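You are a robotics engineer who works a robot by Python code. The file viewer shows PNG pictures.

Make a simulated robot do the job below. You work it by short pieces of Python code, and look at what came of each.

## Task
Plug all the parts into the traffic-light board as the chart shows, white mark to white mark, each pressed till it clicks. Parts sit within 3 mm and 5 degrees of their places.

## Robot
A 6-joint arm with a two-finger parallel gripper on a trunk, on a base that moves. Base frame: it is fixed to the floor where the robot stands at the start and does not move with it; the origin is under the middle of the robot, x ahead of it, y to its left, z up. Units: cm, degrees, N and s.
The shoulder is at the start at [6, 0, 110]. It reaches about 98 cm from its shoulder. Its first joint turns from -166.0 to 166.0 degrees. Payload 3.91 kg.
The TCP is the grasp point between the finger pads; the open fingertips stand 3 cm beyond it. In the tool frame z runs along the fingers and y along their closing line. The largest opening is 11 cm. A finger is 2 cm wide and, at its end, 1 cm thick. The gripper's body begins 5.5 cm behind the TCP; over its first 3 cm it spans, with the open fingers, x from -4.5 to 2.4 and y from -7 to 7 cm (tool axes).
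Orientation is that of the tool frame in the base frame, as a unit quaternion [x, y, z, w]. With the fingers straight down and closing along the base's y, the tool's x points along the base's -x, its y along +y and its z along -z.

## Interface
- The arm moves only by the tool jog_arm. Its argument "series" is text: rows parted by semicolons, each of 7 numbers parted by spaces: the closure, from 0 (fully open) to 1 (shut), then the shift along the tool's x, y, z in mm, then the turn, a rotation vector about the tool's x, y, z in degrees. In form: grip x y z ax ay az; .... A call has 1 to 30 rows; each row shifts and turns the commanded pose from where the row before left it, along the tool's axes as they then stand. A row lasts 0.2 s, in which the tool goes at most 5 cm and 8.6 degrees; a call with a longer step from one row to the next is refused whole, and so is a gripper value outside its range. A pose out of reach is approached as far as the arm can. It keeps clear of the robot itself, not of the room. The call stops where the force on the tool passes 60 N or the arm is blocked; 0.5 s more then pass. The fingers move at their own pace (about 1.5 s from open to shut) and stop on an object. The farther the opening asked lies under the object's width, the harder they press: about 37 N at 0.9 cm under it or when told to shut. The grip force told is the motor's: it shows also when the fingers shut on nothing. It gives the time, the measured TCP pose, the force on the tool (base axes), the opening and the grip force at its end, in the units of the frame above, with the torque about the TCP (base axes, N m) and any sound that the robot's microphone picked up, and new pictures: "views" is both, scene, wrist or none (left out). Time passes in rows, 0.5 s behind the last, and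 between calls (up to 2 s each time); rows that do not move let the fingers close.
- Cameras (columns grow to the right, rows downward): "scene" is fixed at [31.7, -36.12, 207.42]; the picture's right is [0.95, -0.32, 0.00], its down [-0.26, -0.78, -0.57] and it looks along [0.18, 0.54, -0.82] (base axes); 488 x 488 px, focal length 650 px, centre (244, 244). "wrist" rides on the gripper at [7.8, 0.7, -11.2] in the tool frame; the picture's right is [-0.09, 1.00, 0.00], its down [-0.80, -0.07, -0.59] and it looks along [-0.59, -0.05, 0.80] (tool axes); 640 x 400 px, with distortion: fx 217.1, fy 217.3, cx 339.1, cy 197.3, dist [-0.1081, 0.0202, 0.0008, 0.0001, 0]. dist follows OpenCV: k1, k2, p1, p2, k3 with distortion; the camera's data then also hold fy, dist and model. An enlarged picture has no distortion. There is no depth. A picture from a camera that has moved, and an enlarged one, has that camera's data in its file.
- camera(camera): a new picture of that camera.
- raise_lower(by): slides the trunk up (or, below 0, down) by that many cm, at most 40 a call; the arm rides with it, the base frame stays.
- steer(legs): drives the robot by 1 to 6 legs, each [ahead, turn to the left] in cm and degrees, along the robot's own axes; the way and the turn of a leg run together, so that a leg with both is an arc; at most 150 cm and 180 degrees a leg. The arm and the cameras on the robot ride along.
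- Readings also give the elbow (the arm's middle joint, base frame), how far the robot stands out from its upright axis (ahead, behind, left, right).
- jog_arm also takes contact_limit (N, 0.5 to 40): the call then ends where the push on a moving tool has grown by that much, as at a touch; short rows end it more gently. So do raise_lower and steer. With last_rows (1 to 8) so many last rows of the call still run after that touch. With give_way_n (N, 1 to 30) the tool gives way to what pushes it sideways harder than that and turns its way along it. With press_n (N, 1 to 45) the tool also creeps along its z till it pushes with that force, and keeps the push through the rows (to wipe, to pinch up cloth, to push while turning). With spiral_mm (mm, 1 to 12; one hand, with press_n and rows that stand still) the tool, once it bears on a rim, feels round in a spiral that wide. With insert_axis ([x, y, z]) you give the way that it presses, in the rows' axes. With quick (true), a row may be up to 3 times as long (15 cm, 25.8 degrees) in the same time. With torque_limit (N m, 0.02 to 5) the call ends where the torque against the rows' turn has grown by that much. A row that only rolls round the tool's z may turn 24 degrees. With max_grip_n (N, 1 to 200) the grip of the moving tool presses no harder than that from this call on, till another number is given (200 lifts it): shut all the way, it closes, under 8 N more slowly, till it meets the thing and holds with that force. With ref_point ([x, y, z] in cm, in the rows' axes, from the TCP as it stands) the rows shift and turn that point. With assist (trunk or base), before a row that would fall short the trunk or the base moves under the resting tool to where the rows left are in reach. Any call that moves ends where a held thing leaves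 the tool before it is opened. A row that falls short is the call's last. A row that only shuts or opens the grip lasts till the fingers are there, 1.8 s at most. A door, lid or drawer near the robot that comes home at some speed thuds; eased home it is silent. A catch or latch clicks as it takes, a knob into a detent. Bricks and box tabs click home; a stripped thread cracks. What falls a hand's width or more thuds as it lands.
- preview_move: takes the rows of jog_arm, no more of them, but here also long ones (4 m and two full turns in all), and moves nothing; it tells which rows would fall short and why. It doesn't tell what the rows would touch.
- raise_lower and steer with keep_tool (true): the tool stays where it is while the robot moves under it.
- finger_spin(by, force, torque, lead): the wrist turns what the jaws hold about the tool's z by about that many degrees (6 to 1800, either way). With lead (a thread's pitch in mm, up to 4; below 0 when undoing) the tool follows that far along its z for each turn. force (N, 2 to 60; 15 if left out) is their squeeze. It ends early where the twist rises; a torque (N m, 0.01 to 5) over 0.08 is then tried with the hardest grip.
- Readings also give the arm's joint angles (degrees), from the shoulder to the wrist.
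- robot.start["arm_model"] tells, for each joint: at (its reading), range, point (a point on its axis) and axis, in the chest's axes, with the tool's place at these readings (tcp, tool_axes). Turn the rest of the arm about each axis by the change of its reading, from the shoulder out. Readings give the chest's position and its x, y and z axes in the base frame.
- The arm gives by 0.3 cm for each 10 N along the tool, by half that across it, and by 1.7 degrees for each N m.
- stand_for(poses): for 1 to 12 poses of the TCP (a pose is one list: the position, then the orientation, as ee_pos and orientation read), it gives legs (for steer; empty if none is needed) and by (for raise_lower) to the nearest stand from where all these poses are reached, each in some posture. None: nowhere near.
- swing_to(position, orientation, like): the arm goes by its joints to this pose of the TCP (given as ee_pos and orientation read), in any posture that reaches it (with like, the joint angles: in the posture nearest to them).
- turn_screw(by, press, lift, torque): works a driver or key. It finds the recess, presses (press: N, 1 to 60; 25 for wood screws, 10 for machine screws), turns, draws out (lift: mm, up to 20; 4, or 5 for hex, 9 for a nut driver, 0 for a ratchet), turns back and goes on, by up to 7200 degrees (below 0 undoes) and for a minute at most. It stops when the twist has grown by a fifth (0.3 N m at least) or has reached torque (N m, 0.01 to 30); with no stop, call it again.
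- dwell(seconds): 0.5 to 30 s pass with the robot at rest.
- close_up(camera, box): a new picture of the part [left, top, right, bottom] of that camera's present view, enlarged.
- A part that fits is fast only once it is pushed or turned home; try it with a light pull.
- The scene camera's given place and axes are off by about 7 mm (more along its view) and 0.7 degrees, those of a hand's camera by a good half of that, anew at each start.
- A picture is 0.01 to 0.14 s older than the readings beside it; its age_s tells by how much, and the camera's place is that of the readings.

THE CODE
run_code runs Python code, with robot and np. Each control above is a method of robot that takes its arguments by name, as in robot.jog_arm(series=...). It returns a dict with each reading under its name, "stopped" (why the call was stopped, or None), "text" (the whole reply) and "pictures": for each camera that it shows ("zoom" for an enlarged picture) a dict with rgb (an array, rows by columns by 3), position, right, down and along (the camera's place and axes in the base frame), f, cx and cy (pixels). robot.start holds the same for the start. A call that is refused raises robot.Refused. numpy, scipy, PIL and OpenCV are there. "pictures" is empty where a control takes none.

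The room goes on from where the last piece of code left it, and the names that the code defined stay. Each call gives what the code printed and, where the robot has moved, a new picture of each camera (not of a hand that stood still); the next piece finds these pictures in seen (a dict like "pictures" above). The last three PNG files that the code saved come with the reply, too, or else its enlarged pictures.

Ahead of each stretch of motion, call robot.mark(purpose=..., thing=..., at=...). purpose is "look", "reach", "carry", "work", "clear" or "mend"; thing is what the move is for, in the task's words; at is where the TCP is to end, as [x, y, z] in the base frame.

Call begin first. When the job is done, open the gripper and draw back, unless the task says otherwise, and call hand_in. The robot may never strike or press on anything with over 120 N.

Request:
begin()

```text
The code runs in /workdir/runs/start0.
clock: 0.0
ee_pos: [46.85, 0.04, 105.93]
orientation: [0.0, 1.0, 0.001, 0.0]
force: [0.3, -0.6, -1.3]
moment: [0.01, -0.03, 0.01]
gripper_width: 11.01
grasp_force: 0.1
joint angles: [0.0, 10.5, 0.0, 122.0, 0.0, 47.6, 0.0]
elbow: [16.79, 0.04, 148.5]
trunk travel left (down, up): [-52.5, 8.5]
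robot x, y, heading: [-0.26, -0.07, 0.1]
stands out: [51.5, 26.0, 26.4, 26.3]
chest position: [-0.01, 0.05, 109.94]
chest axes: [[1.0, 0.0, -0.0001], [0.0, 1.0, 0.0], [0.0001, 0.0, 1.0]]
at 0 s; pictures: scene, wrist
```

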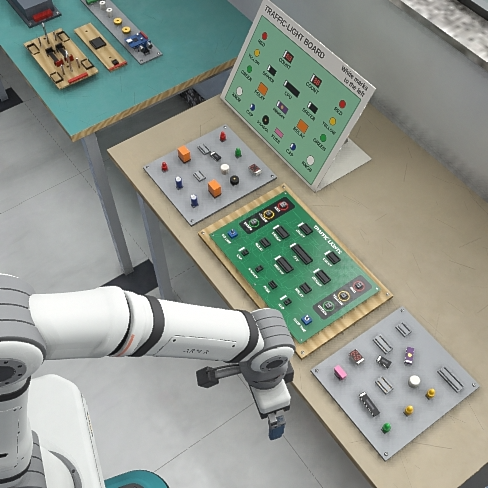

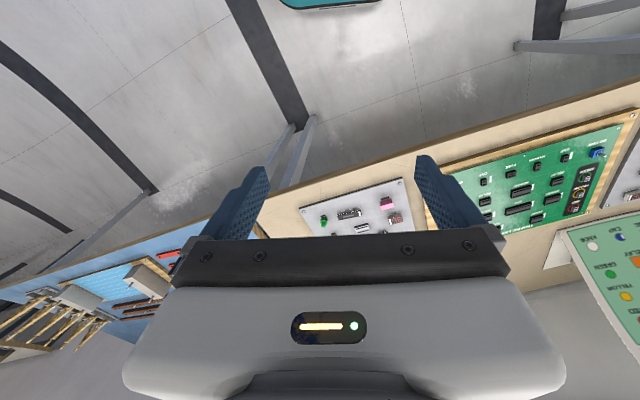

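```python
print(robot.start.keys())
for k,v in robot.start.items():
    if k not in('pictures',): print(k, v)
from PIL import Image
def save(p,name):
    Image.fromarray(p['rgb']).save(name)
z=robot.close_up(camera='scene',box=[215,0,385,195]); p=z['pictures']['zoom']; print(z['text']); print({k:v for k,v in p.items() if k!='rgb'},p['rgb'].shape); save(p,'chart.png')
z=robot.close_up(camera='scene',box=[135,110,285,235]); p=z['pictures']['zoom']; save(p,'trayL.png')
z=robot.close_up(camera='scene',box=[305,300,485,470]); p=z['pictures']['zoom']; save(p,'trayR.png')
```

```text
dict_keys(['stopped', 'text', 'clock', 'ee_pos', 'orientation', 'force', 'moment', 'gripper_width', 'grasp_force', 'joint angles', 'elbow', 'trunk travel left (down, up)', 'robot x, y, heading', 'stands out', 'chest position', 'chest axes', 'pictures', 'arm_model'])
stopped None
text clock: 0.0
ee_pos: [46.85, 0.04, 105.93]
orientation: [0.0, 1.0, 0.001, 0.0]
force: [0.3, -0.6, -1.3]
moment: [0.01, -0.03, 0.01]
gripper_width: 11.01
grasp_force: 0.1
joint angles: [0.0, 10.5, 0.0, 122.0, 0.0, 47.6, 0.0]
elbow: [16.79, 0.04, 148.5]
trunk travel left (down, up): [-52.5, 8.5]
robot x, y, heading: [-0.26, -0.07, 0.1]
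stands out: [51.5, 26.0, 26.4, 26.3]
chest position: [-0.01, 0.05, 109.94]
chest axes: [[1.0, 0.0, -0.0001], [0.0, 1.0, 0.0], [0.0001, 0.0, 1.0]]
clock 0.0
ee_pos [46.85, 0.04, 105.93]
orientation [0.0, 1.0, 0.001, 0.0]
force [0.3, -0.6, -1.3]
moment [0.01, -0.03, 0.01]
gripper_width 11.01
grasp_force 0.1
joint angles [0.0, 10.5, 0.0, 122.0, 0.0, 47.6, 0.0]
elbow [16.79, 0.04, 148.5]
trunk travel left (down, up) [-52.5, 8.5]
robot x, y, heading [-0.26, -0.07, 0.1]
stands out [51.5, 26.0, 26.4, 26.3]
chest position [-0.01, 0.05, 109.94]
chest axes [[1.0, 0.0, -0.0001], [0.0, 1.0, 0.0], [0.0001, 0.0, 1.0]]
arm_model {'at': [0.02, 10.48, 0.0, 121.97, -0.01, 47.55, -0.02], 'range': [[-164.0, 164.0], [-84.0, 118.0], [0.0, 0.0], [2.0, 147.0], [-164.0, 164.0], [-115.0, 115.0], [-172.0, 172.0]], 'point': [[5.99, 0.0, -15.98], [5.99, 0.0, 0.02], [8.17, 0.0, 11.82], [16.98, -0.01, 38.66], [28.27, -0.01, 33.46], [46.83, -0.02, 16.48], [46.83, -0.02, 9.48]], 'axis': [[0.0001, 0.0, -1.0], [0.0004, 1.0, 0.0], [0.0, 0.0, 0.0], [0.0004, 1.0, 0.0], [0.7379, -0.0002, -0.6749], [0.0003, 1.0, 0.0], [0.0, 0.0, -1.0]], 'slides': [False, False, False, False, False, False, False], 'tcp': [46.83, -0.02, -4.02], 'tool_axes': [[-1.0, 0.0, 0.0], [0.0, 1.0, 0.0], [0.0, 0.0, -1.0]]}
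2.50 times; it has an f, cx and cy of its own
{'position': array([ 31.7 , -36.12, 207.42]), 'right': array([ 0.9482, -0.3178,  0.    ]), 'down': array([-0.2618, -0.7813, -0.5666]), 'along': array([ 0.1801,  0.5373, -0.824 ]), 'f': 1626.4, 'cx': 103.9, 'cy': 610.6, 'age_s': 0.096} (488, 488, 3)
at 0 s; pictures: chart.png, trayL.png, trayR.png
```

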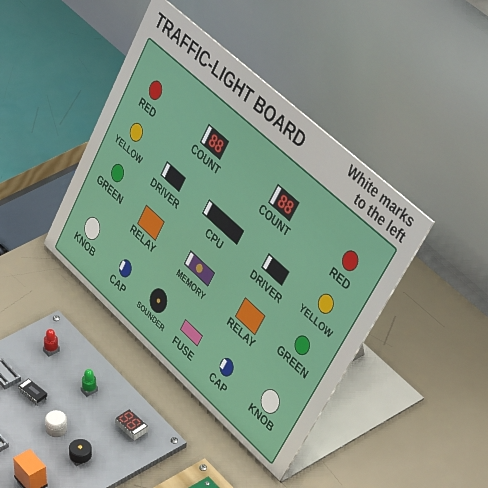

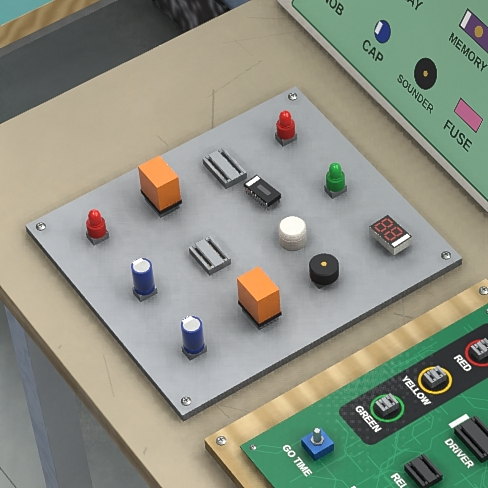

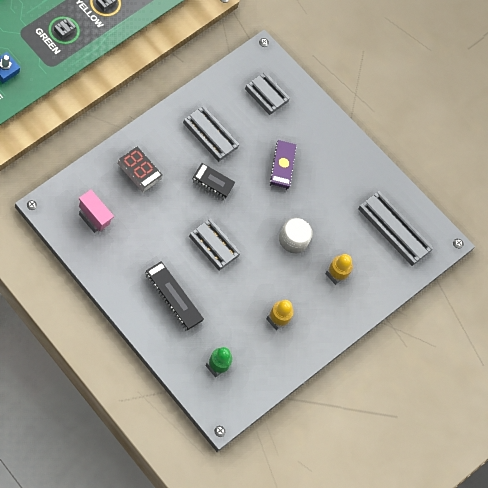

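```python
def zoom(box,name,cam='scene',scale=2):
    z=robot.close_up(camera=cam,box=box); p=z['pictures']['zoom']
    im=Image.fromarray(p['rgb']); im=im.resize((im.width*scale,im.height*scale),Image.BICUBIC); im.save(name)
    return p
pb=zoom([195,175,400,370],'board.png')
pb1=zoom([205,185,325,305],'board1.png')
pb2=zoom([260,230,380,350],'board2.png')
```

```text
at 0 s; pictures: board.png, board1.png, board2.png
```

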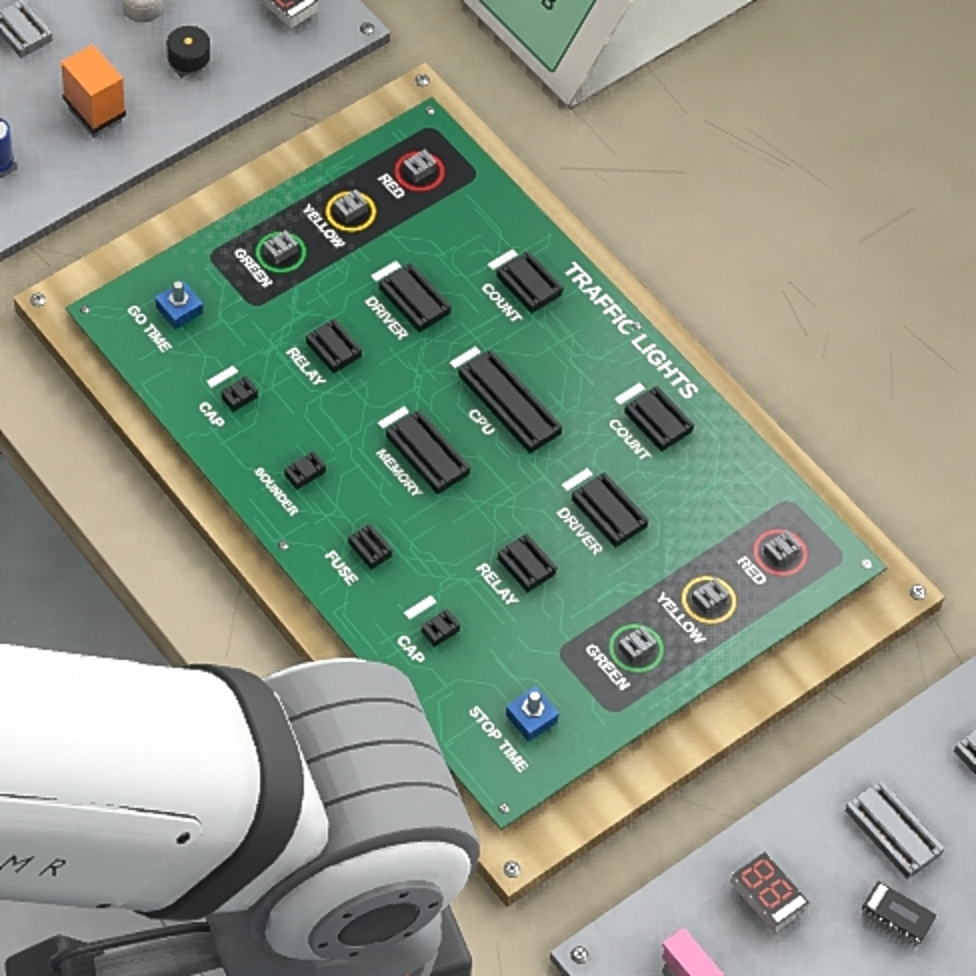

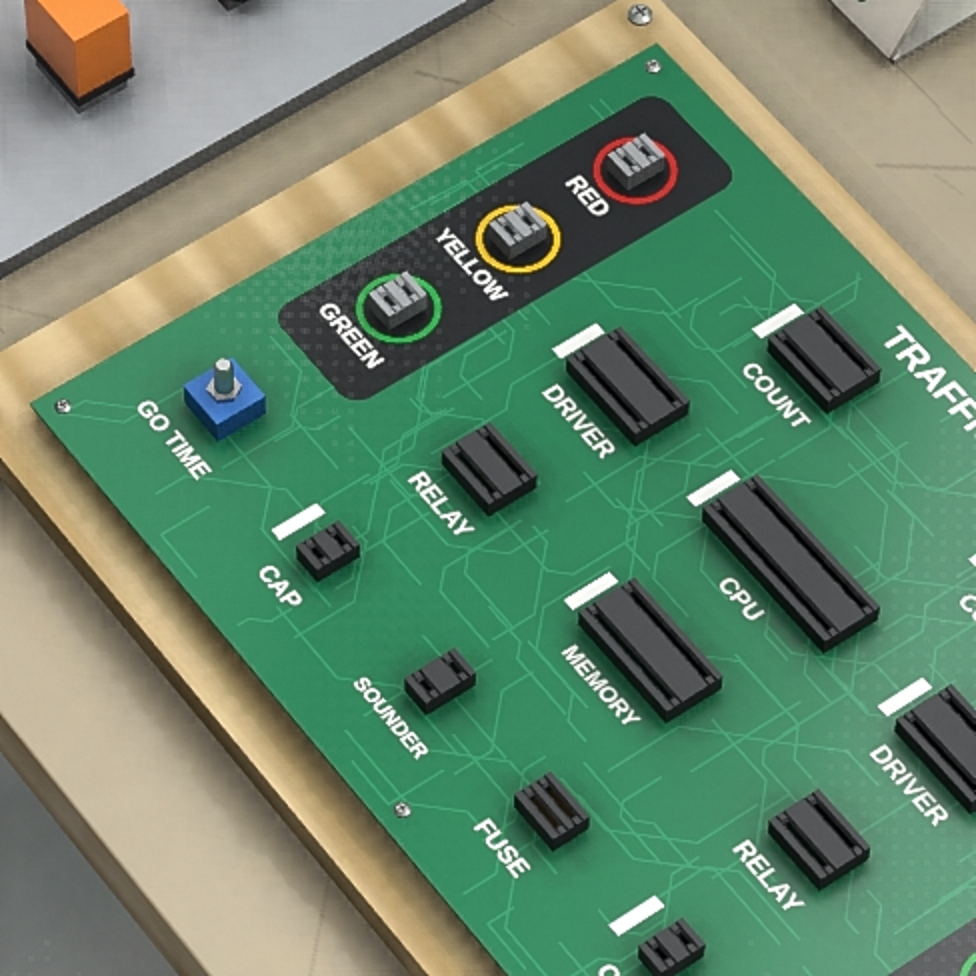

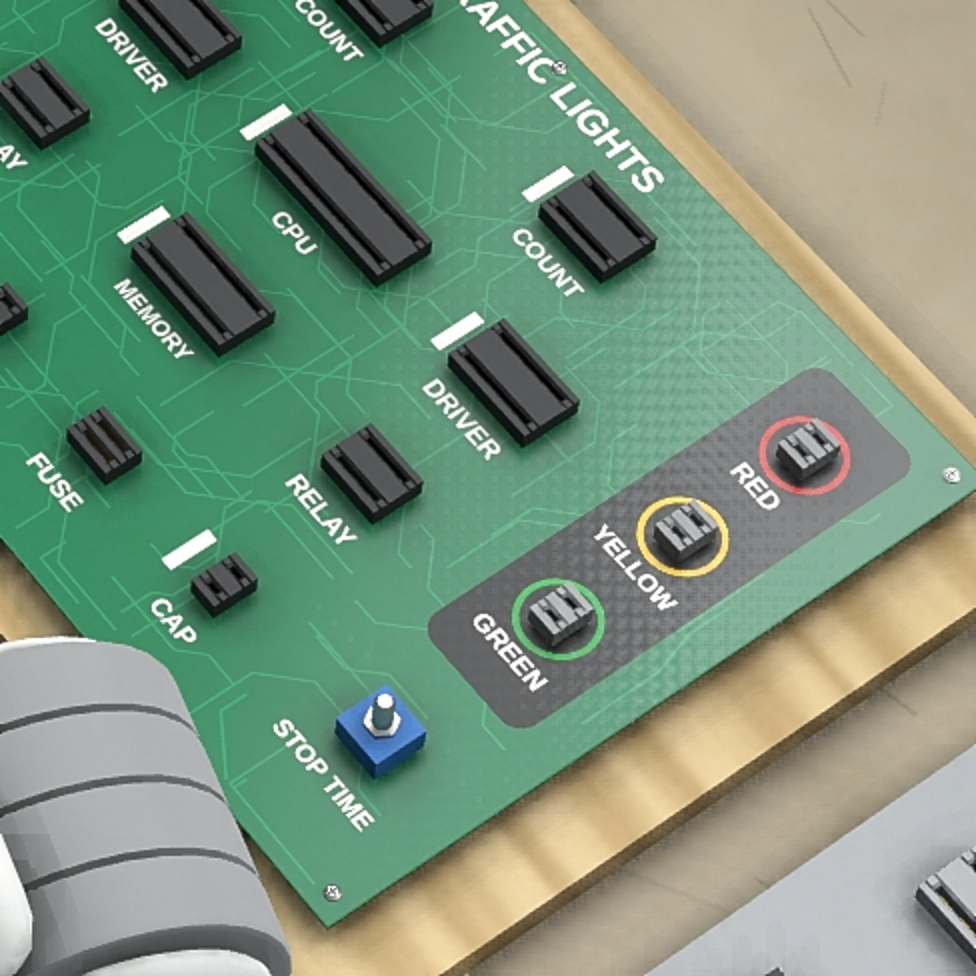

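```python
pl1=zoom([150,130,232,212],'l1.png')
pl2=zoom([190,120,272,202],'l2.png')
pl3=zoom([165,155,247,237],'l3.png')
```

```text
at 0 s; pictures: l1.png, l2.png, l3.png
```

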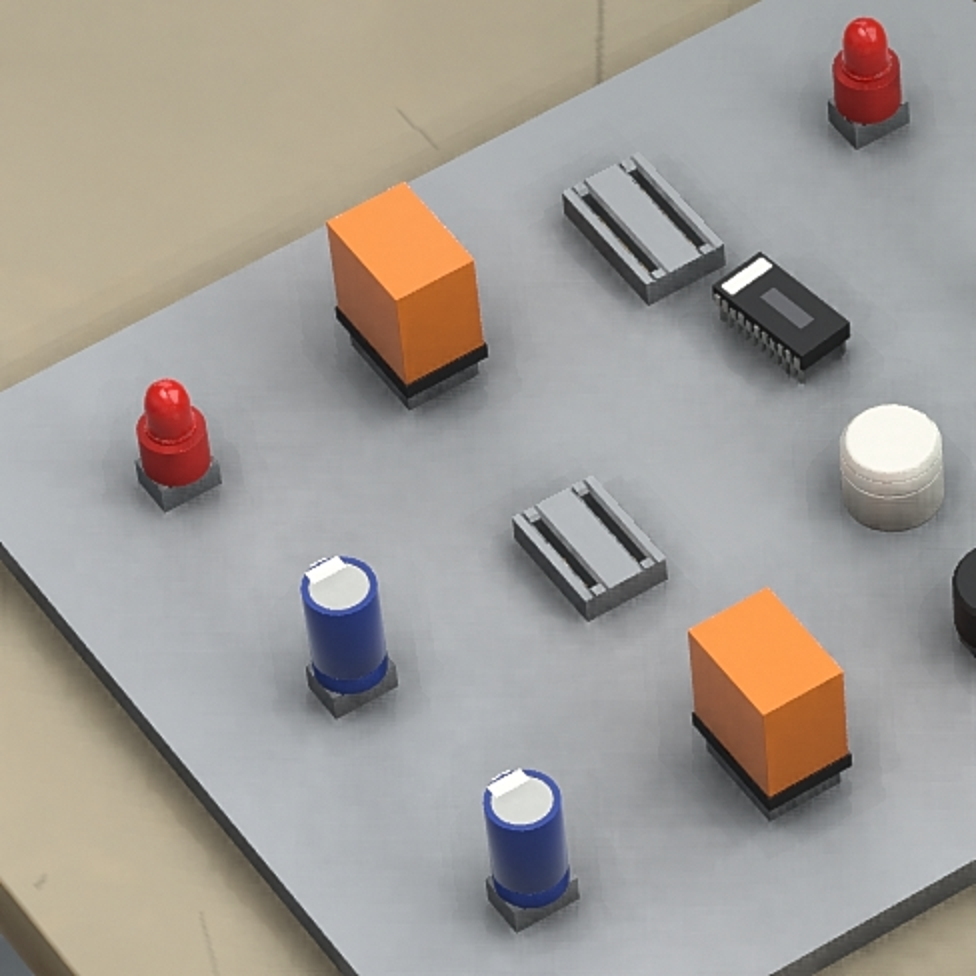

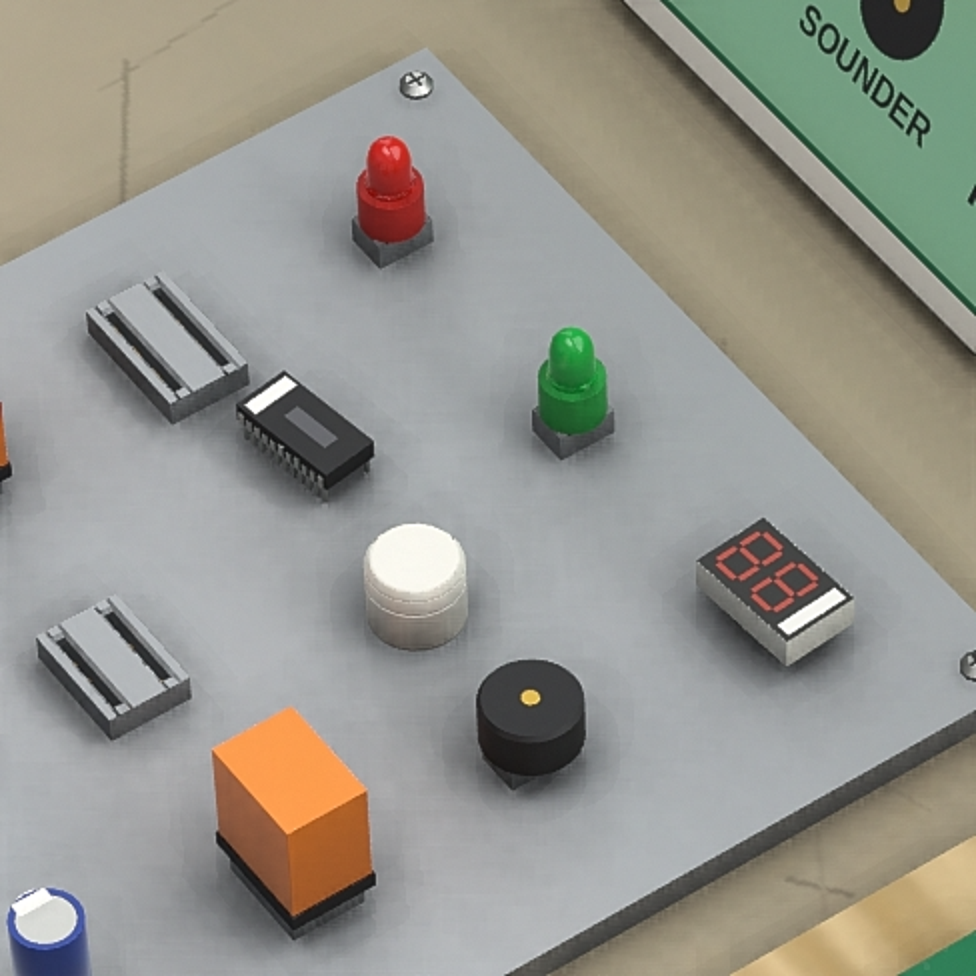

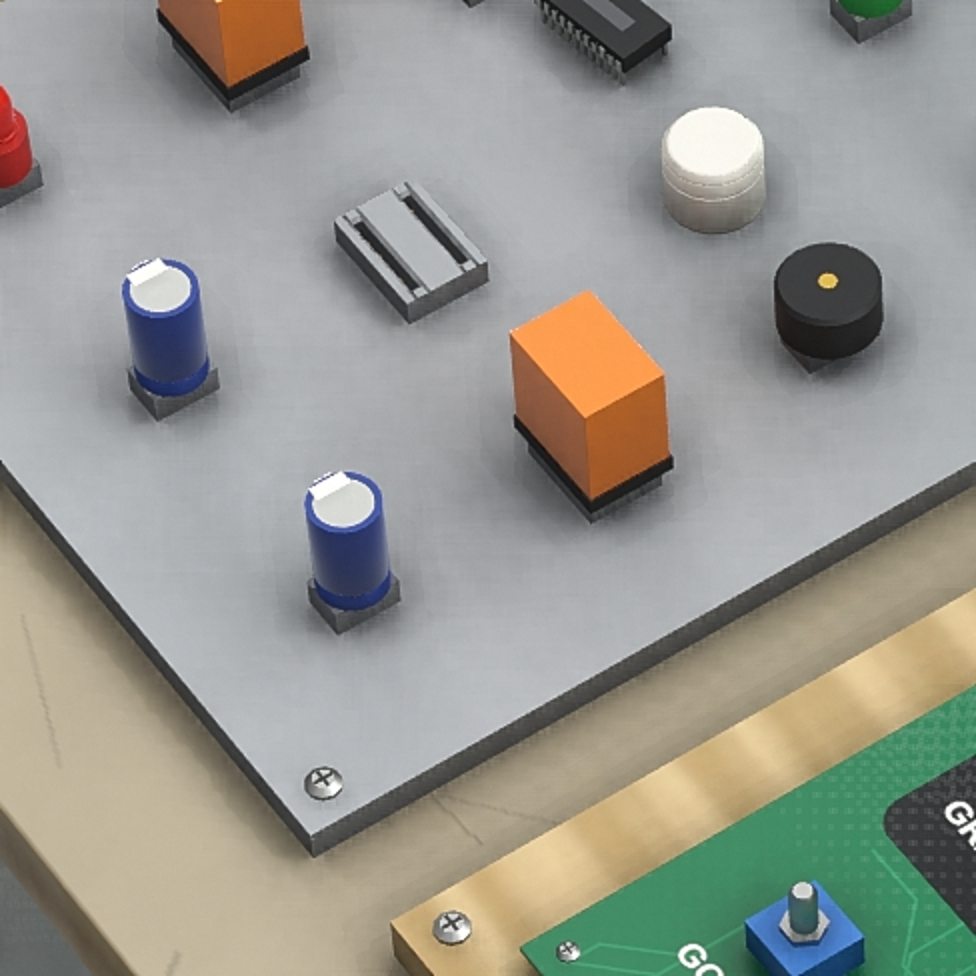

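```python
pr1=zoom([325,325,407,407],'r1.png')
pr2=zoom([385,315,467,397],'r2.png')
pr3=zoom([355,365,437,447],'r3.png')
```

```text
at 0 s; pictures: r1.png, r2.png, r3.png
```

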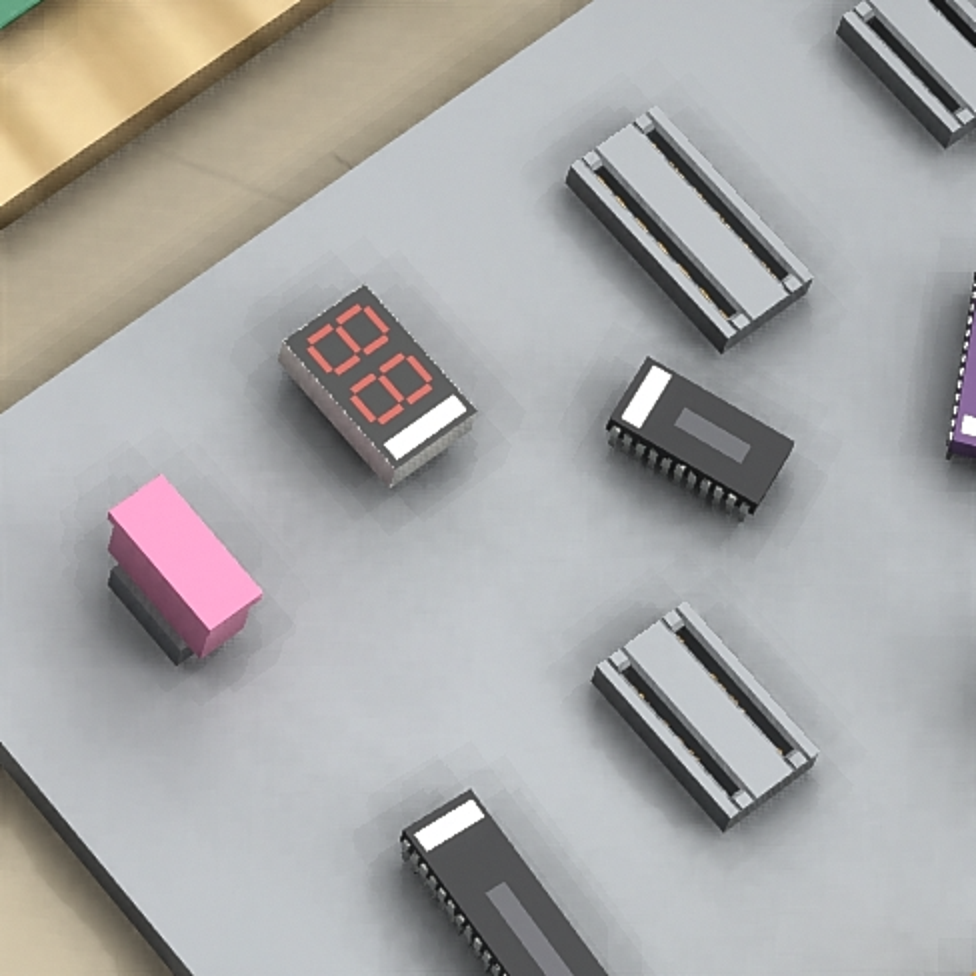

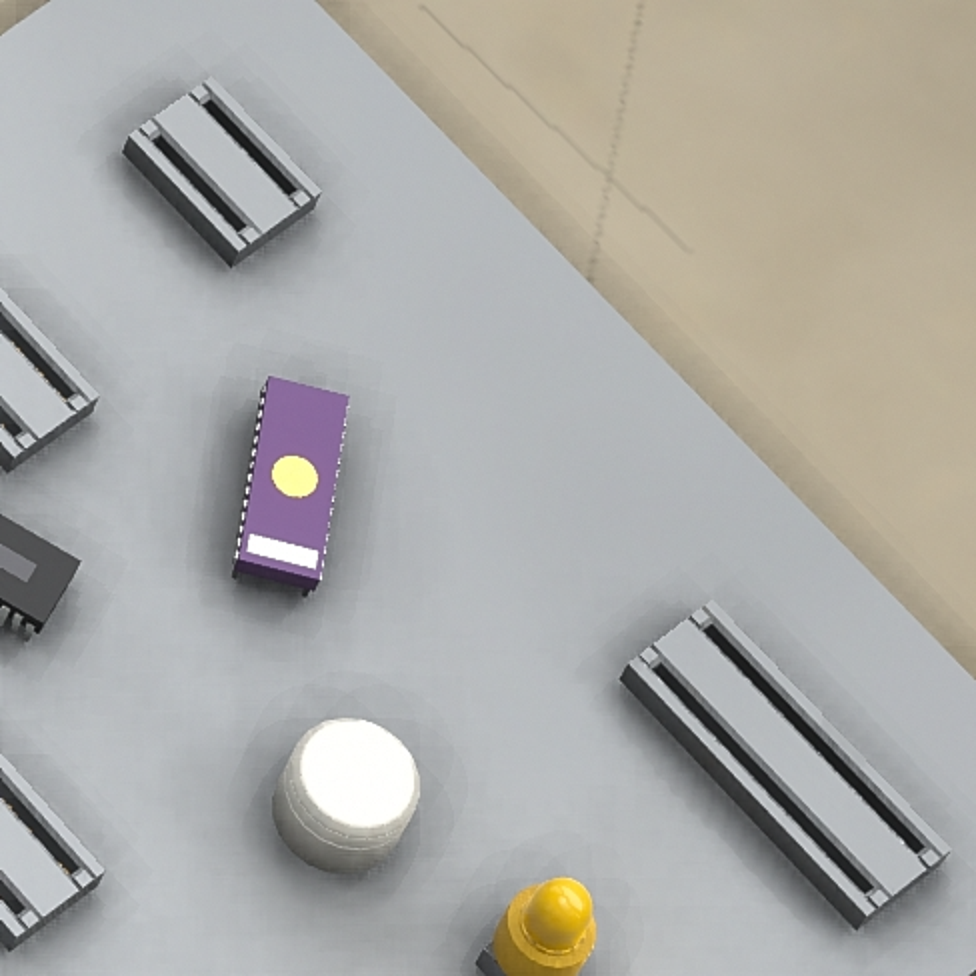

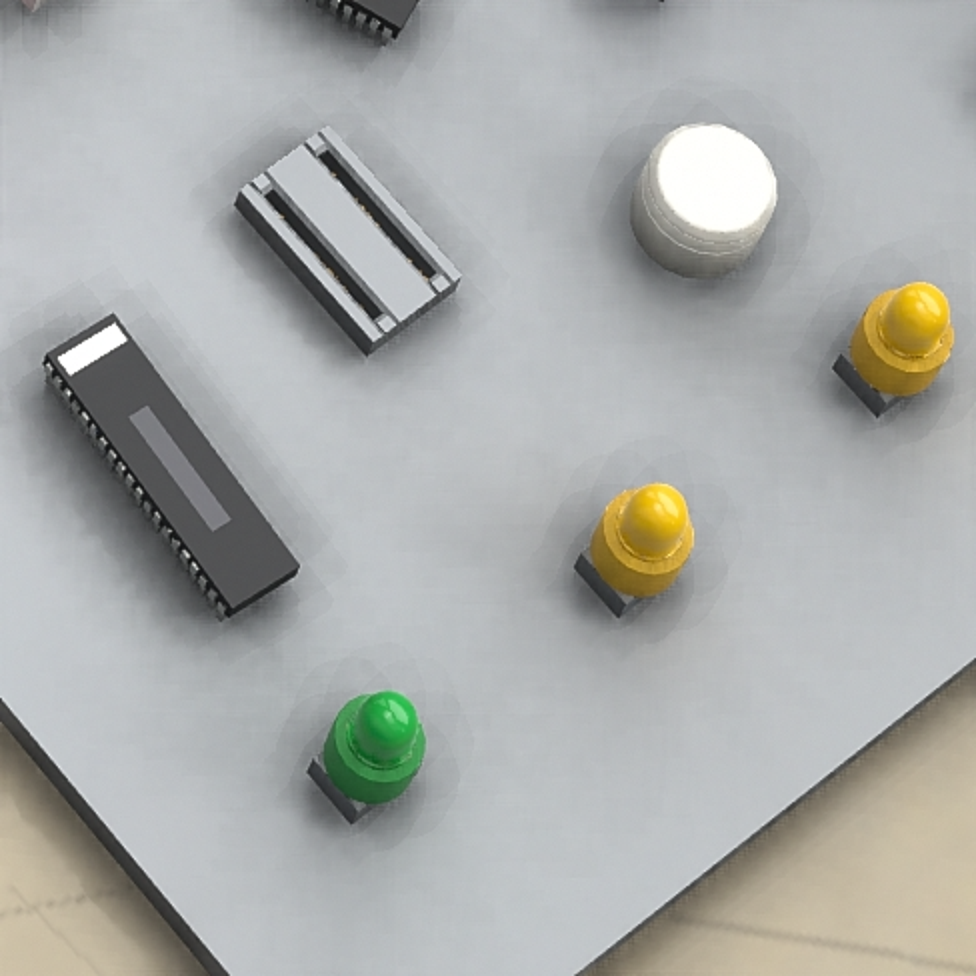

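```python
print({k:v for k,v in robot.start['pictures']['wrist'].items() if k!='rgb'})
print({k:v for k,v in robot.start['pictures']['scene'].items() if k!='rgb'})
w1=zoom([290,160,420,245],'w1.png','wrist',1); print({k:v for k,v in w1.items() if k!='rgb'},w1['rgb'].shape)
w2=zoom([440,100,640,250],'w2.png','wrist',2); print({k:v for k,v in w2.items() if k!='rgb'},w2['rgb'].shape)
w3=zoom([170,130,520,290],'w3.png','wrist',2); print({k:v for k,v in w3.items() if k!='rgb'},w3['rgb'].shape)
```

```text
{'position': array([ 38.93,   0.55, 117.03]), 'right': array([ 8.90e-02,  9.96e-01, -2.00e-04]), 'down': array([ 0.8012, -0.0715,  0.5941]), 'along': array([ 0.5917, -0.0531, -0.8044]), 'f': 217.1, 'cx': 339.1, 'cy': 197.3, 'fy': 217.3, 'dist': array([-1.081e-01,  2.020e-02,  8.000e-04,  1.000e-04,  0.000e+00]), 'model': 'radial', 'age_s': 0.101}
{'position': array([ 31.7 , -36.12, 207.42]), 'right': array([ 0.9482, -0.3178,  0.    ]), 'down': array([-0.2618, -0.7813, -0.5666]), 'along': array([ 0.1801,  0.5373, -0.824 ]), 'f': 649.9, 'cx': 244.0, 'cy': 244.0, 'age_s': 0.096}
{'position': array([ 38.93,   0.55, 117.03]), 'right': array([ 8.90e-02,  9.96e-01, -2.00e-04]), 'down': array([ 0.8012, -0.0715,  0.5941]), 'along': array([ 0.5917, -0.0531, -0.8044]), 'f': 995.1, 'cx': 244.5, 'cy': 174.1, 'age_s': 0.101} (397, 640, 3)
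{'position': array([ 38.93,   0.55, 117.03]), 'right': array([ 8.90e-02,  9.96e-01, -2.00e-04]), 'down': array([ 0.8012, -0.0715,  0.5941]), 'along': array([ 0.5917, -0.0531, -0.8044]), 'f': 492.2, 'cx': -195.9, 'cy': 258.6, 'age_s': 0.101} (397, 640, 3)
{'position': array([ 38.93,   0.55, 117.03]), 'right': array([ 8.90e-02,  9.96e-01, -2.00e-04]), 'down': array([ 0.8012, -0.0715,  0.5941]), 'along': array([ 0.5917, -0.0531, -0.8044]), 'f': 362.5, 'cx': 307.8, 'cy': 174.9, 'age_s': 0.101} (397, 640, 3)
at 0 s; pictures: w1.png, w2.png, w3.png
```

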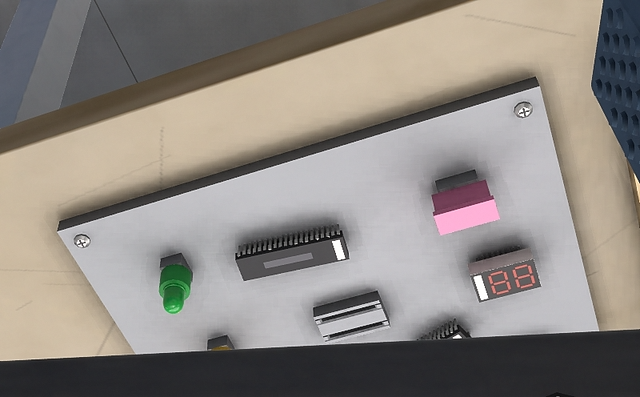

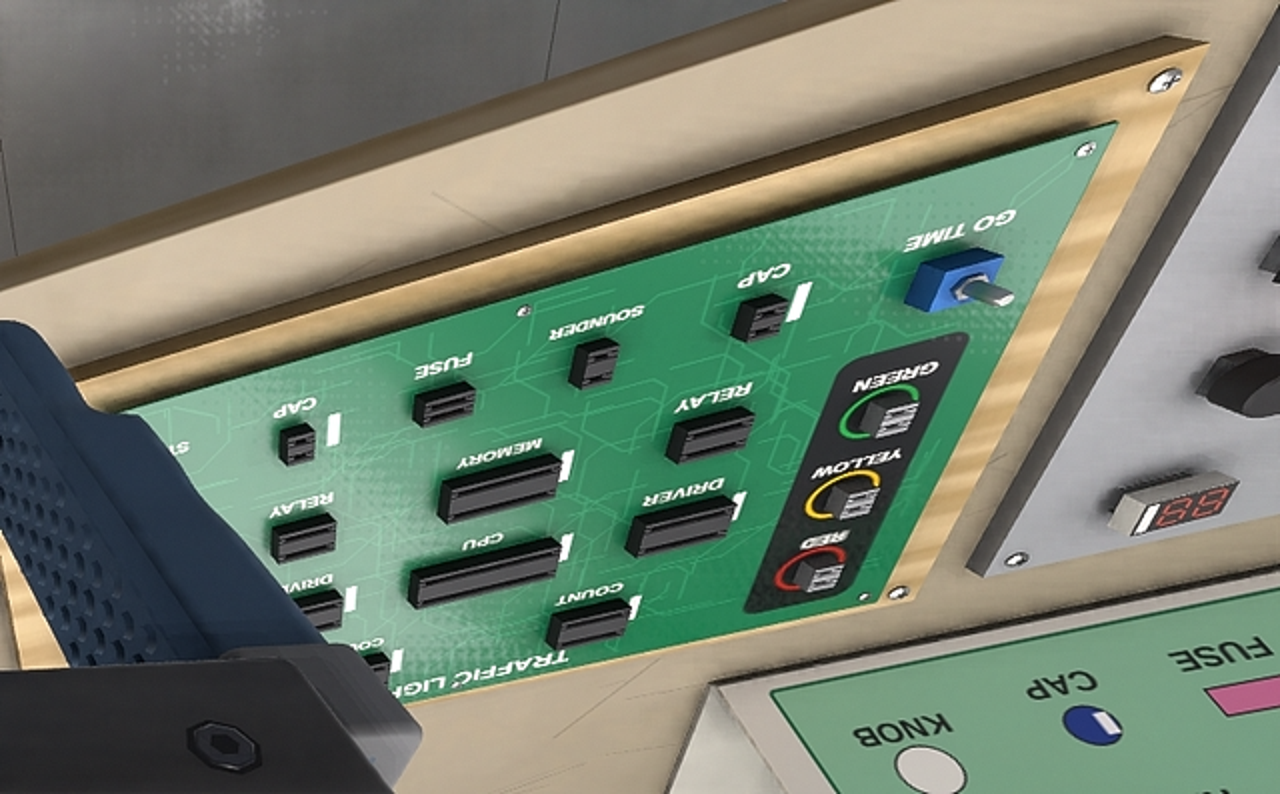

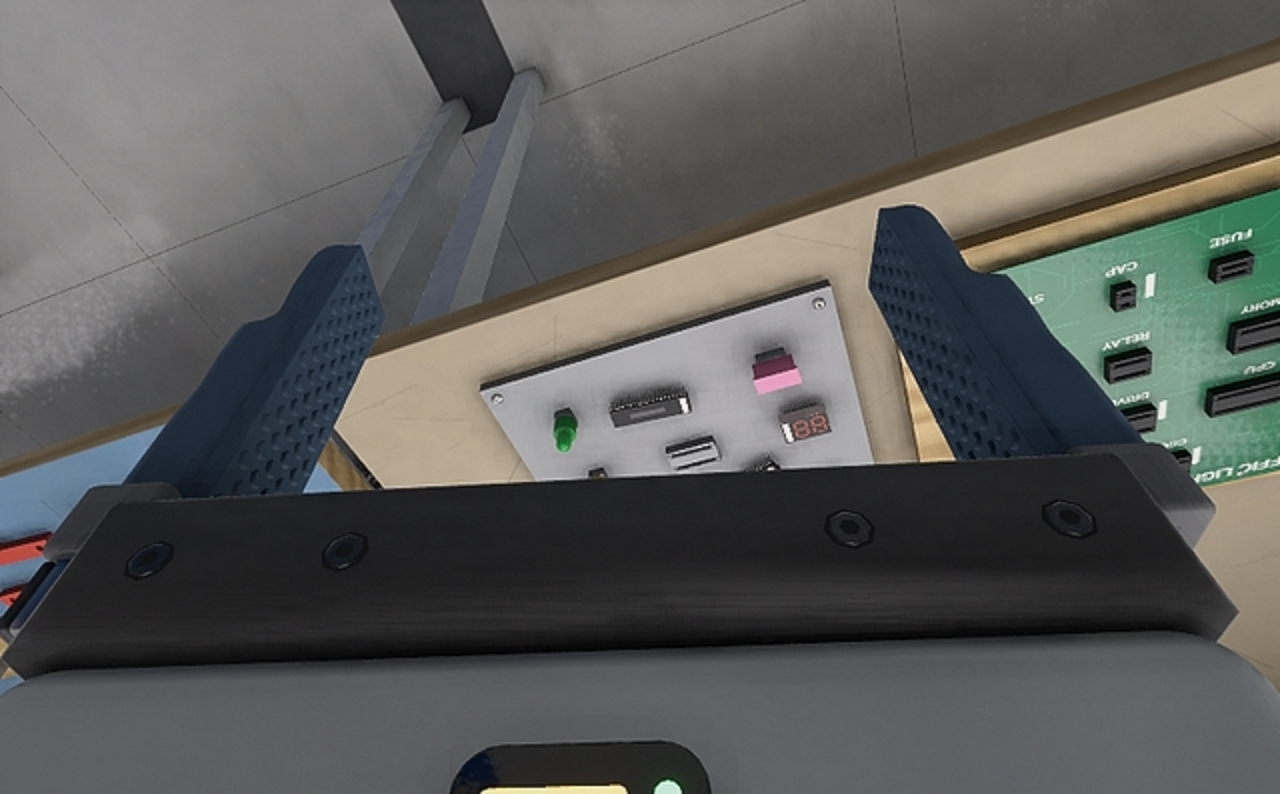

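```python
from scipy.spatial.transform import Rotation as Rot
ptR=p
def ray(p,u,v):
    d=p['right']*(u-p['cx'])/p['f']+p['down']*(v-p['cy'])/p['f']+p['along']
    return np.array(p['position'],float),d/np.linalg.norm(d)
def tri(obs):
    A=np.zeros((3,3));b=np.zeros(3);rs=[ray(*o) for o in obs]
    for o,d in rs:
        M=np.eye(3)-np.outer(d,d);A+=M;b+=M@o
    X=np.linalg.solve(A,b)
    return X,[round(float(np.linalg.norm(np.cross(X-o,d))),3) for o,d in rs]
def onz(p,u,v,z):
    o,d=ray(p,u,v);return o+d*(z-o[2])/d[2]
np.set_printoptions(precision=3,suppress=True,linewidth=160)
print(tri([(ptR,32,204),(w1,523,110)]))
print(tri([(ptR,220,431),(w1,82,241)]))
print(tri([(pb,19,149.5),(w2,582,40)]))
print(tri([(pb,211,39.5),(w2,448.5,296)]))
print(tri([(pb,42,155),(w2,542.5,74.5)]))
print(tri([(pb,142,273),(w2,262,155.5)]))
```

```text
(array([63.519, 10.918, 80.661]), [0.43, 0.43])
(array([69.298, -9.52 , 80.919]), [0.6, 0.6])
(array([51.177, 51.965, 81.692]), [0.214, 0.214])
(array([74.433, 58.884, 81.707]), [0.452, 0.452])
(array([53.034, 50.027, 82.479]), [0.23, 0.23])
(array([58.022, 34.363, 81.823]), [0.173, 0.173])
at 0 s; pictures: none, as the robot has not moved
```

```python
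S0=robot.start['pictures']['scene']
for n,(u,v) in dict(tR1=(32,204),tR2=(264,42),tR3=(458,243),tR4=(220,431)).items(): print(n,onz(ptR,u,v,80.8))
for n,(u,v) in dict(b1=(38,299),b2=(422,79),b3=(919,592),b4=(512,868)).items(): print(n,onz(pb,u/2,v/2,81.4))
for n,(u,v) in dict(b1=(84,310),b2=(430,110),b3=(866,563),b4=(504,807)).items(): print(n,onz(pb,u/2,v/2,82.1))
ptL=robot.close_up(camera='scene',box=[135,110,285,235])['pictures']['zoom']
for n,(u,v) in dict(t1=(41,226),t2=(293,96),t3=(446,255),t4=(186,401)).items(): print(n,onz(ptL,u,v,80.8))
for n,(u,v) in dict(chartL=(221,98),chartR=(315,191),tableFL=(108,150),tableFR=(375,485),foot=(371,159)).items(): print(n,onz(S0,u,v,80))
# chart top
for z in (95,100,105,110): print(z,onz(S0,376,89,z))
```

```text
tR1 [63.619 11.313 80.8  ]
tR2 [86.884 18.42  80.8  ]
tR3 [93.086 -1.906 80.8  ]
tR4 [69.785 -9.044 80.8  ]
b1 [51.016 52.23  81.4  ]
b2 [74.213 59.452 81.4  ]
b3 [85.424 22.886 81.4  ]
b4 [62.15  15.812 81.4  ]
b1 [52.882 50.37  82.1  ]
b2 [73.642 56.839 82.1  ]
b3 [83.451 24.774 82.1  ]
b4 [62.728 18.401 82.1  ]
t1 [43.493 77.149 80.8  ]
t2 [66.705 84.397 80.8  ]
t3 [72.856 64.142 80.8  ]
t4 [49.636 56.919 80.8  ]
chartL [69.257 96.302 80.   ]
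chartR [81.672 56.652 80.   ]
tableFL [35.056 86.966 80.   ]
tableFR [ 65.479 -13.508  80.   ]
foot [99.604 61.987 80.   ]
95 [102.711  71.441  95.   ]
100 [ 99.552  66.657 100.   ]
105 [ 96.394  61.873 105.   ]
110 [ 93.236  57.089 110.   ]
at 0 s; pictures: 017_zoom.png
```

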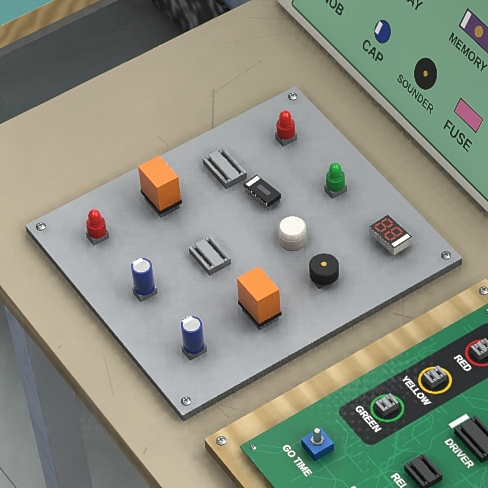

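```python
import cv2, pickle, os
def mosaic(cam,box,tile=(80,80),step=(72,72),F=None):
    ps=[]
    xs=np.arange(box[0],box[2]-tile[0]+step[0],step[0]); ys=np.arange(box[1],box[3]-tile[1]+step[1],step[1])
    W,H=(488,488) if cam=='scene' else (640,400)
    for y in ys:
        for x in xs:
            x=int(min(x,W-tile[0]));y=int(min(y,H-tile[1]))
            ps.append(robot.close_up(camera=cam,box=[x,y,x+tile[0],y+tile[1]])['pictures']['zoom'])
    return ps
tiles0=mosaic('scene',[136,112,488,472])
print(len(tiles0))
for t in tiles0[:7]: print(t['f'],t['cx'],t['cy'],t['rgb'].shape)
```

```text
25
3964.4 658.8 805.2 (488, 488, 3)
3964.4 219.6 805.2 (488, 488, 3)
3964.4 -219.6 805.2 (488, 488, 3)
3964.4 -658.8 805.2 (488, 488, 3)
3964.4 -1000.4 805.2 (488, 488, 3)
3964.4 658.8 366.0 (488, 488, 3)
3964.4 219.6 366.0 (488, 488, 3)
at 0 s; pictures: 040_zoom.png, 041_zoom.png, 042_zoom.png
```

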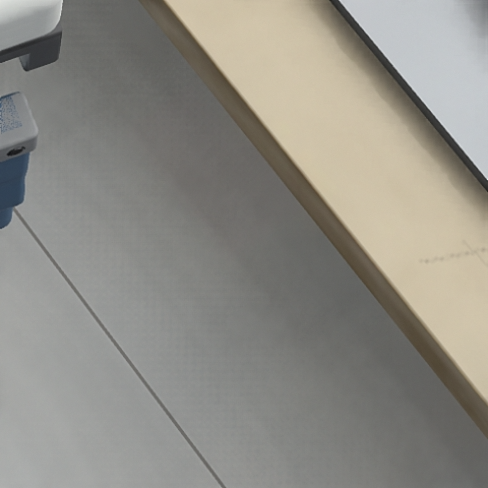

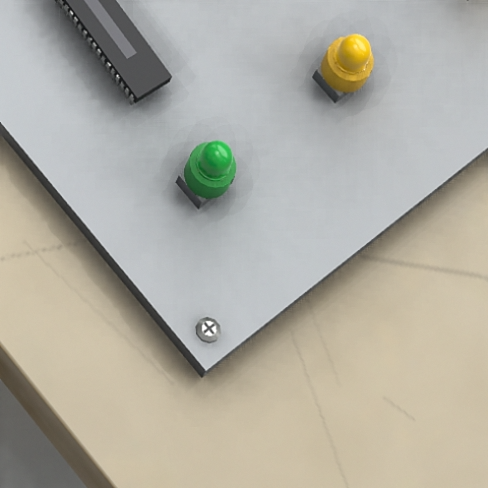

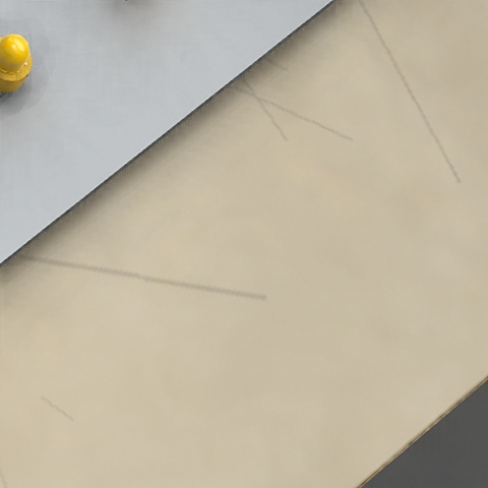

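```python
def stitch(ps,F=None):
    F=F or ps[0]['f']
    ext=np.array([[-q['cx']/q['f'],-q['cy']/q['f'],(q['rgb'].shape[1]-q['cx'])/q['f'],(q['rgb'].shape[0]-q['cy'])/q['f']] for q in ps])
    x0,y0=ext[:,0].min(),ext[:,1].min();x1,y1=ext[:,2].max(),ext[:,3].max()
    W,H=int((x1-x0)*F),int((y1-y0)*F);cx,cy=-x0*F,-y0*F
    acc=np.zeros((H,W,3),np.float32);wt=np.zeros((H,W),np.float32)
    for q in ps:
        s=F/q['f'];h,w=q['rgb'].shape[:2]
        M=np.array([[s,0,cx-s*q['cx']+0.5*s-0.5],[0,s,cy-s*q['cy']+0.5*s-0.5]])
        wx=np.minimum(np.arange(w),np.arange(w)[::-1]);wy=np.minimum(np.arange(h),np.arange(h)[::-1])
        ww=np.clip(np.minimum(wx[None,:],wy[:,None])-1,0,30).astype(np.float32)**2*min(q['f']/F,1)**4
        im=cv2.warpAffine(q['rgb'].astype(np.float32),M,(W,H),flags=cv2.INTER_CUBIC)
        w2_=cv2.warpAffine(ww,M,(W,H),flags=cv2.INTER_LINEAR)
        acc+=im*w2_[...,None];wt+=w2_
    out=dict(ps[0]);out.update(rgb=np.clip(acc/np.maximum(wt,1e-6)[...,None],0,255).astype(np.uint8),f=F,cx=cx,cy=cy)
    return out
SM0=stitch(tiles0);print(SM0['rgb'].shape,SM0['cx'],SM0['cy'])
wt0=mosaic('wrist',[170,100,640,280],tile=(106,66),step=(92,56))
print([(round(t['f']),round(t['cx']),round(t['cy'])) for t in wt0])
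WM0=stitch(wt0,1300);print(WM0['rgb'].shape,WM0['cx'],WM0['cy'])
def crop(p,box,name,s=1):
    im=Image.fromarray(p['rgb']).crop(box)
    if s!=1: im=im.resize((int(im.width*s),int(im.height*s)),Image.BICUBIC)
    im.save(name)
crop(WM0,(0,0,WM0['rgb'].shape[1],WM0['rgb'].shape[0]),'a.png',0.4)
zoom([255,385,305,445],'b.png','scene',2)
r0=robot.start
```

```text
(2244, 2147, 3) 658.8 805.2
[(1145, 977, 563), (1240, 464, 576), (1202, -76, 570), (1062, -538, 547), (1005, -989, 542), (1177, 985, 248), (1285, 466, 249), (1255, -86, 249), (1090, -551, 246), (1002, -983, 245), (1159, 980, -74), (1263, 465, -86), (1233, -83, -84), (1074, -543, -62), (1004, -985, -55), (1080, 948, -359), (1181, 460, -389), (1136, -61, -374), (1040, -530, -351), (1022, -1013, -357)]
(1660, 3247, 3) 1141.5015737826327 701.2035010940918
at 0 s; pictures: a.png, b.png
```

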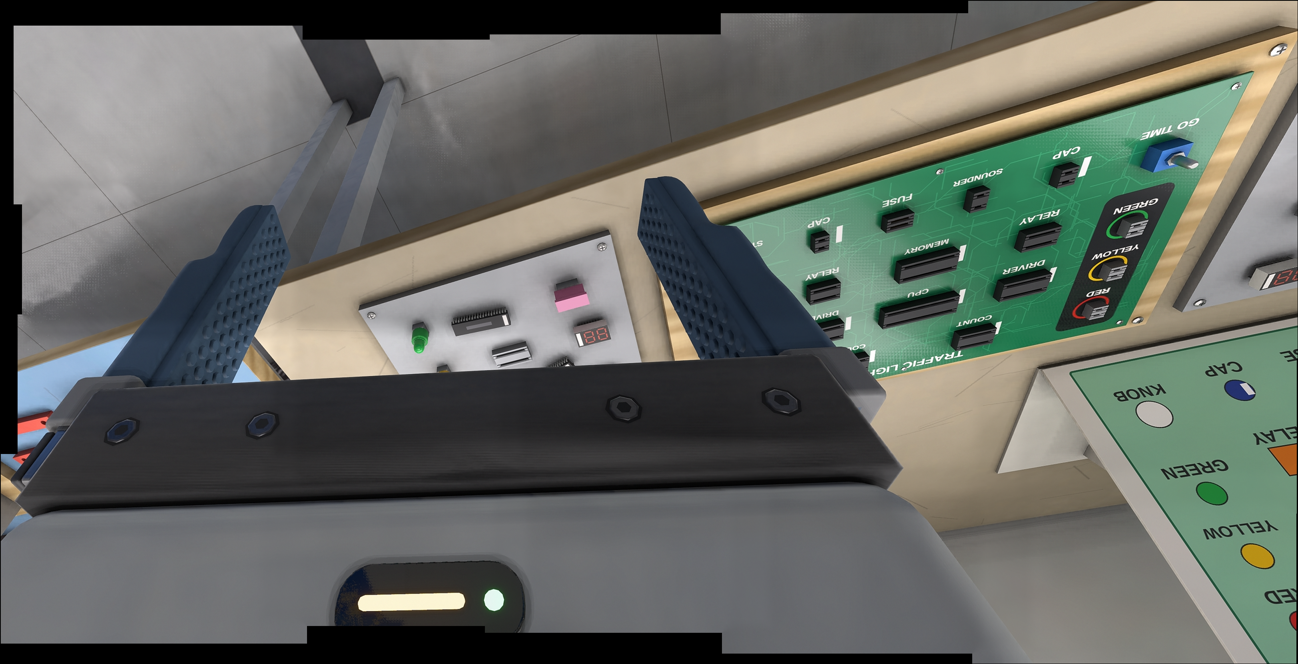

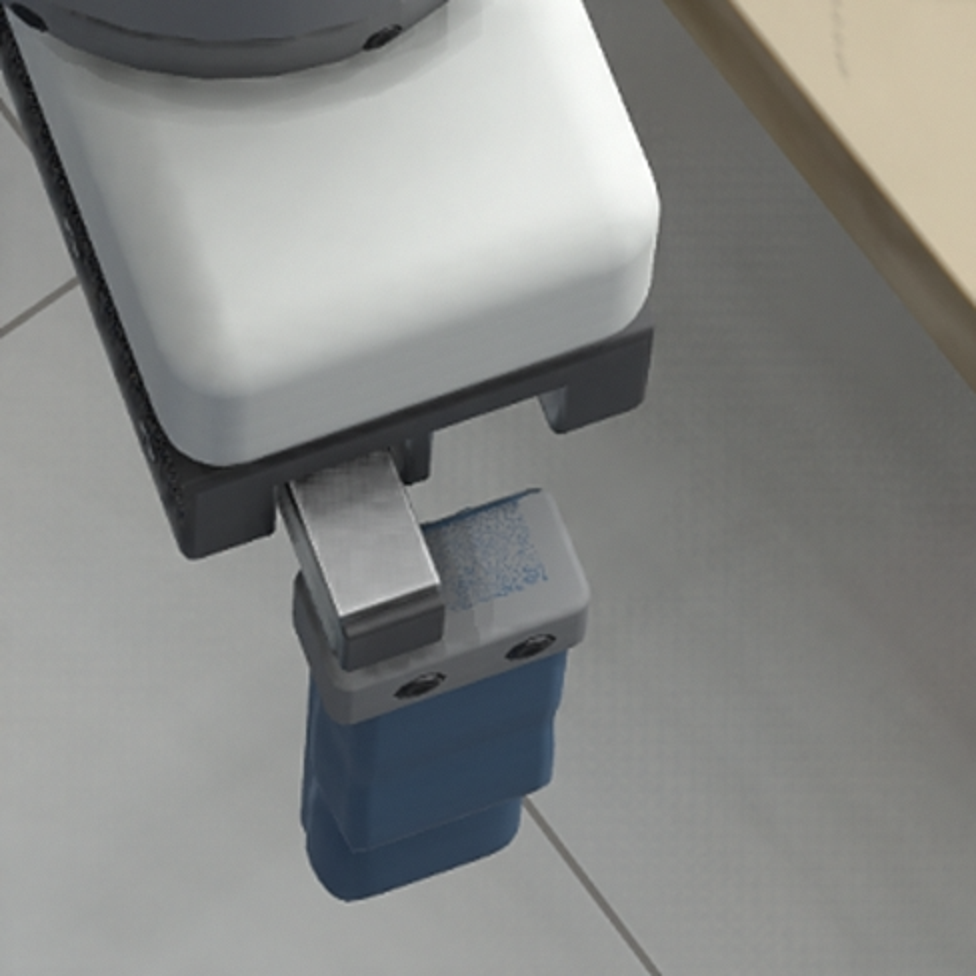

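```python
crop(WM0,(380,480,780,980),'a.png',2)
crop(WM0,(1560,410,1960,910),'b.png',2)
def Rq(r): return Rot.from_quat(r['orientation']).as_matrix()
def cam_in_tool(r,p):
    R=Rq(r);return R.T@(p['position']-np.array(r['ee_pos'])),R.T@np.array([p['right'],p['down'],p['along']]).T
print(cam_in_tool(r0,WM0))
def proj(p,X):
    d=np.atleast_2d(X)-p['position']
    z=d@p['along'];return np.c_[p['cx']+p['f']*(d@p['right'])/z,p['cy']+p['f']*(d@p['down'])/z]
R=Rq(r0);T=np.array(r0['ee_pos'])
for y in(-5.5,5.5):
    for x in(1,-1): print(x,y,proj(WM0,T+R@np.array([x,y,3])))
```

```text
(array([  7.92 ,   0.532, -11.099]), array([[-0.089, -0.801, -0.592],
       [ 0.996, -0.07 , -0.055],
       [ 0.002, -0.594,  0.804]]))
1 -5.5 [[699.384 502.483]]
-1 -5.5 [[743.91  639.274]]
1 5.5 [[1621.18   428.284]]
-1 5.5 [[1600.609  575.483]]
at 0 s; pictures: a.png, b.png
```

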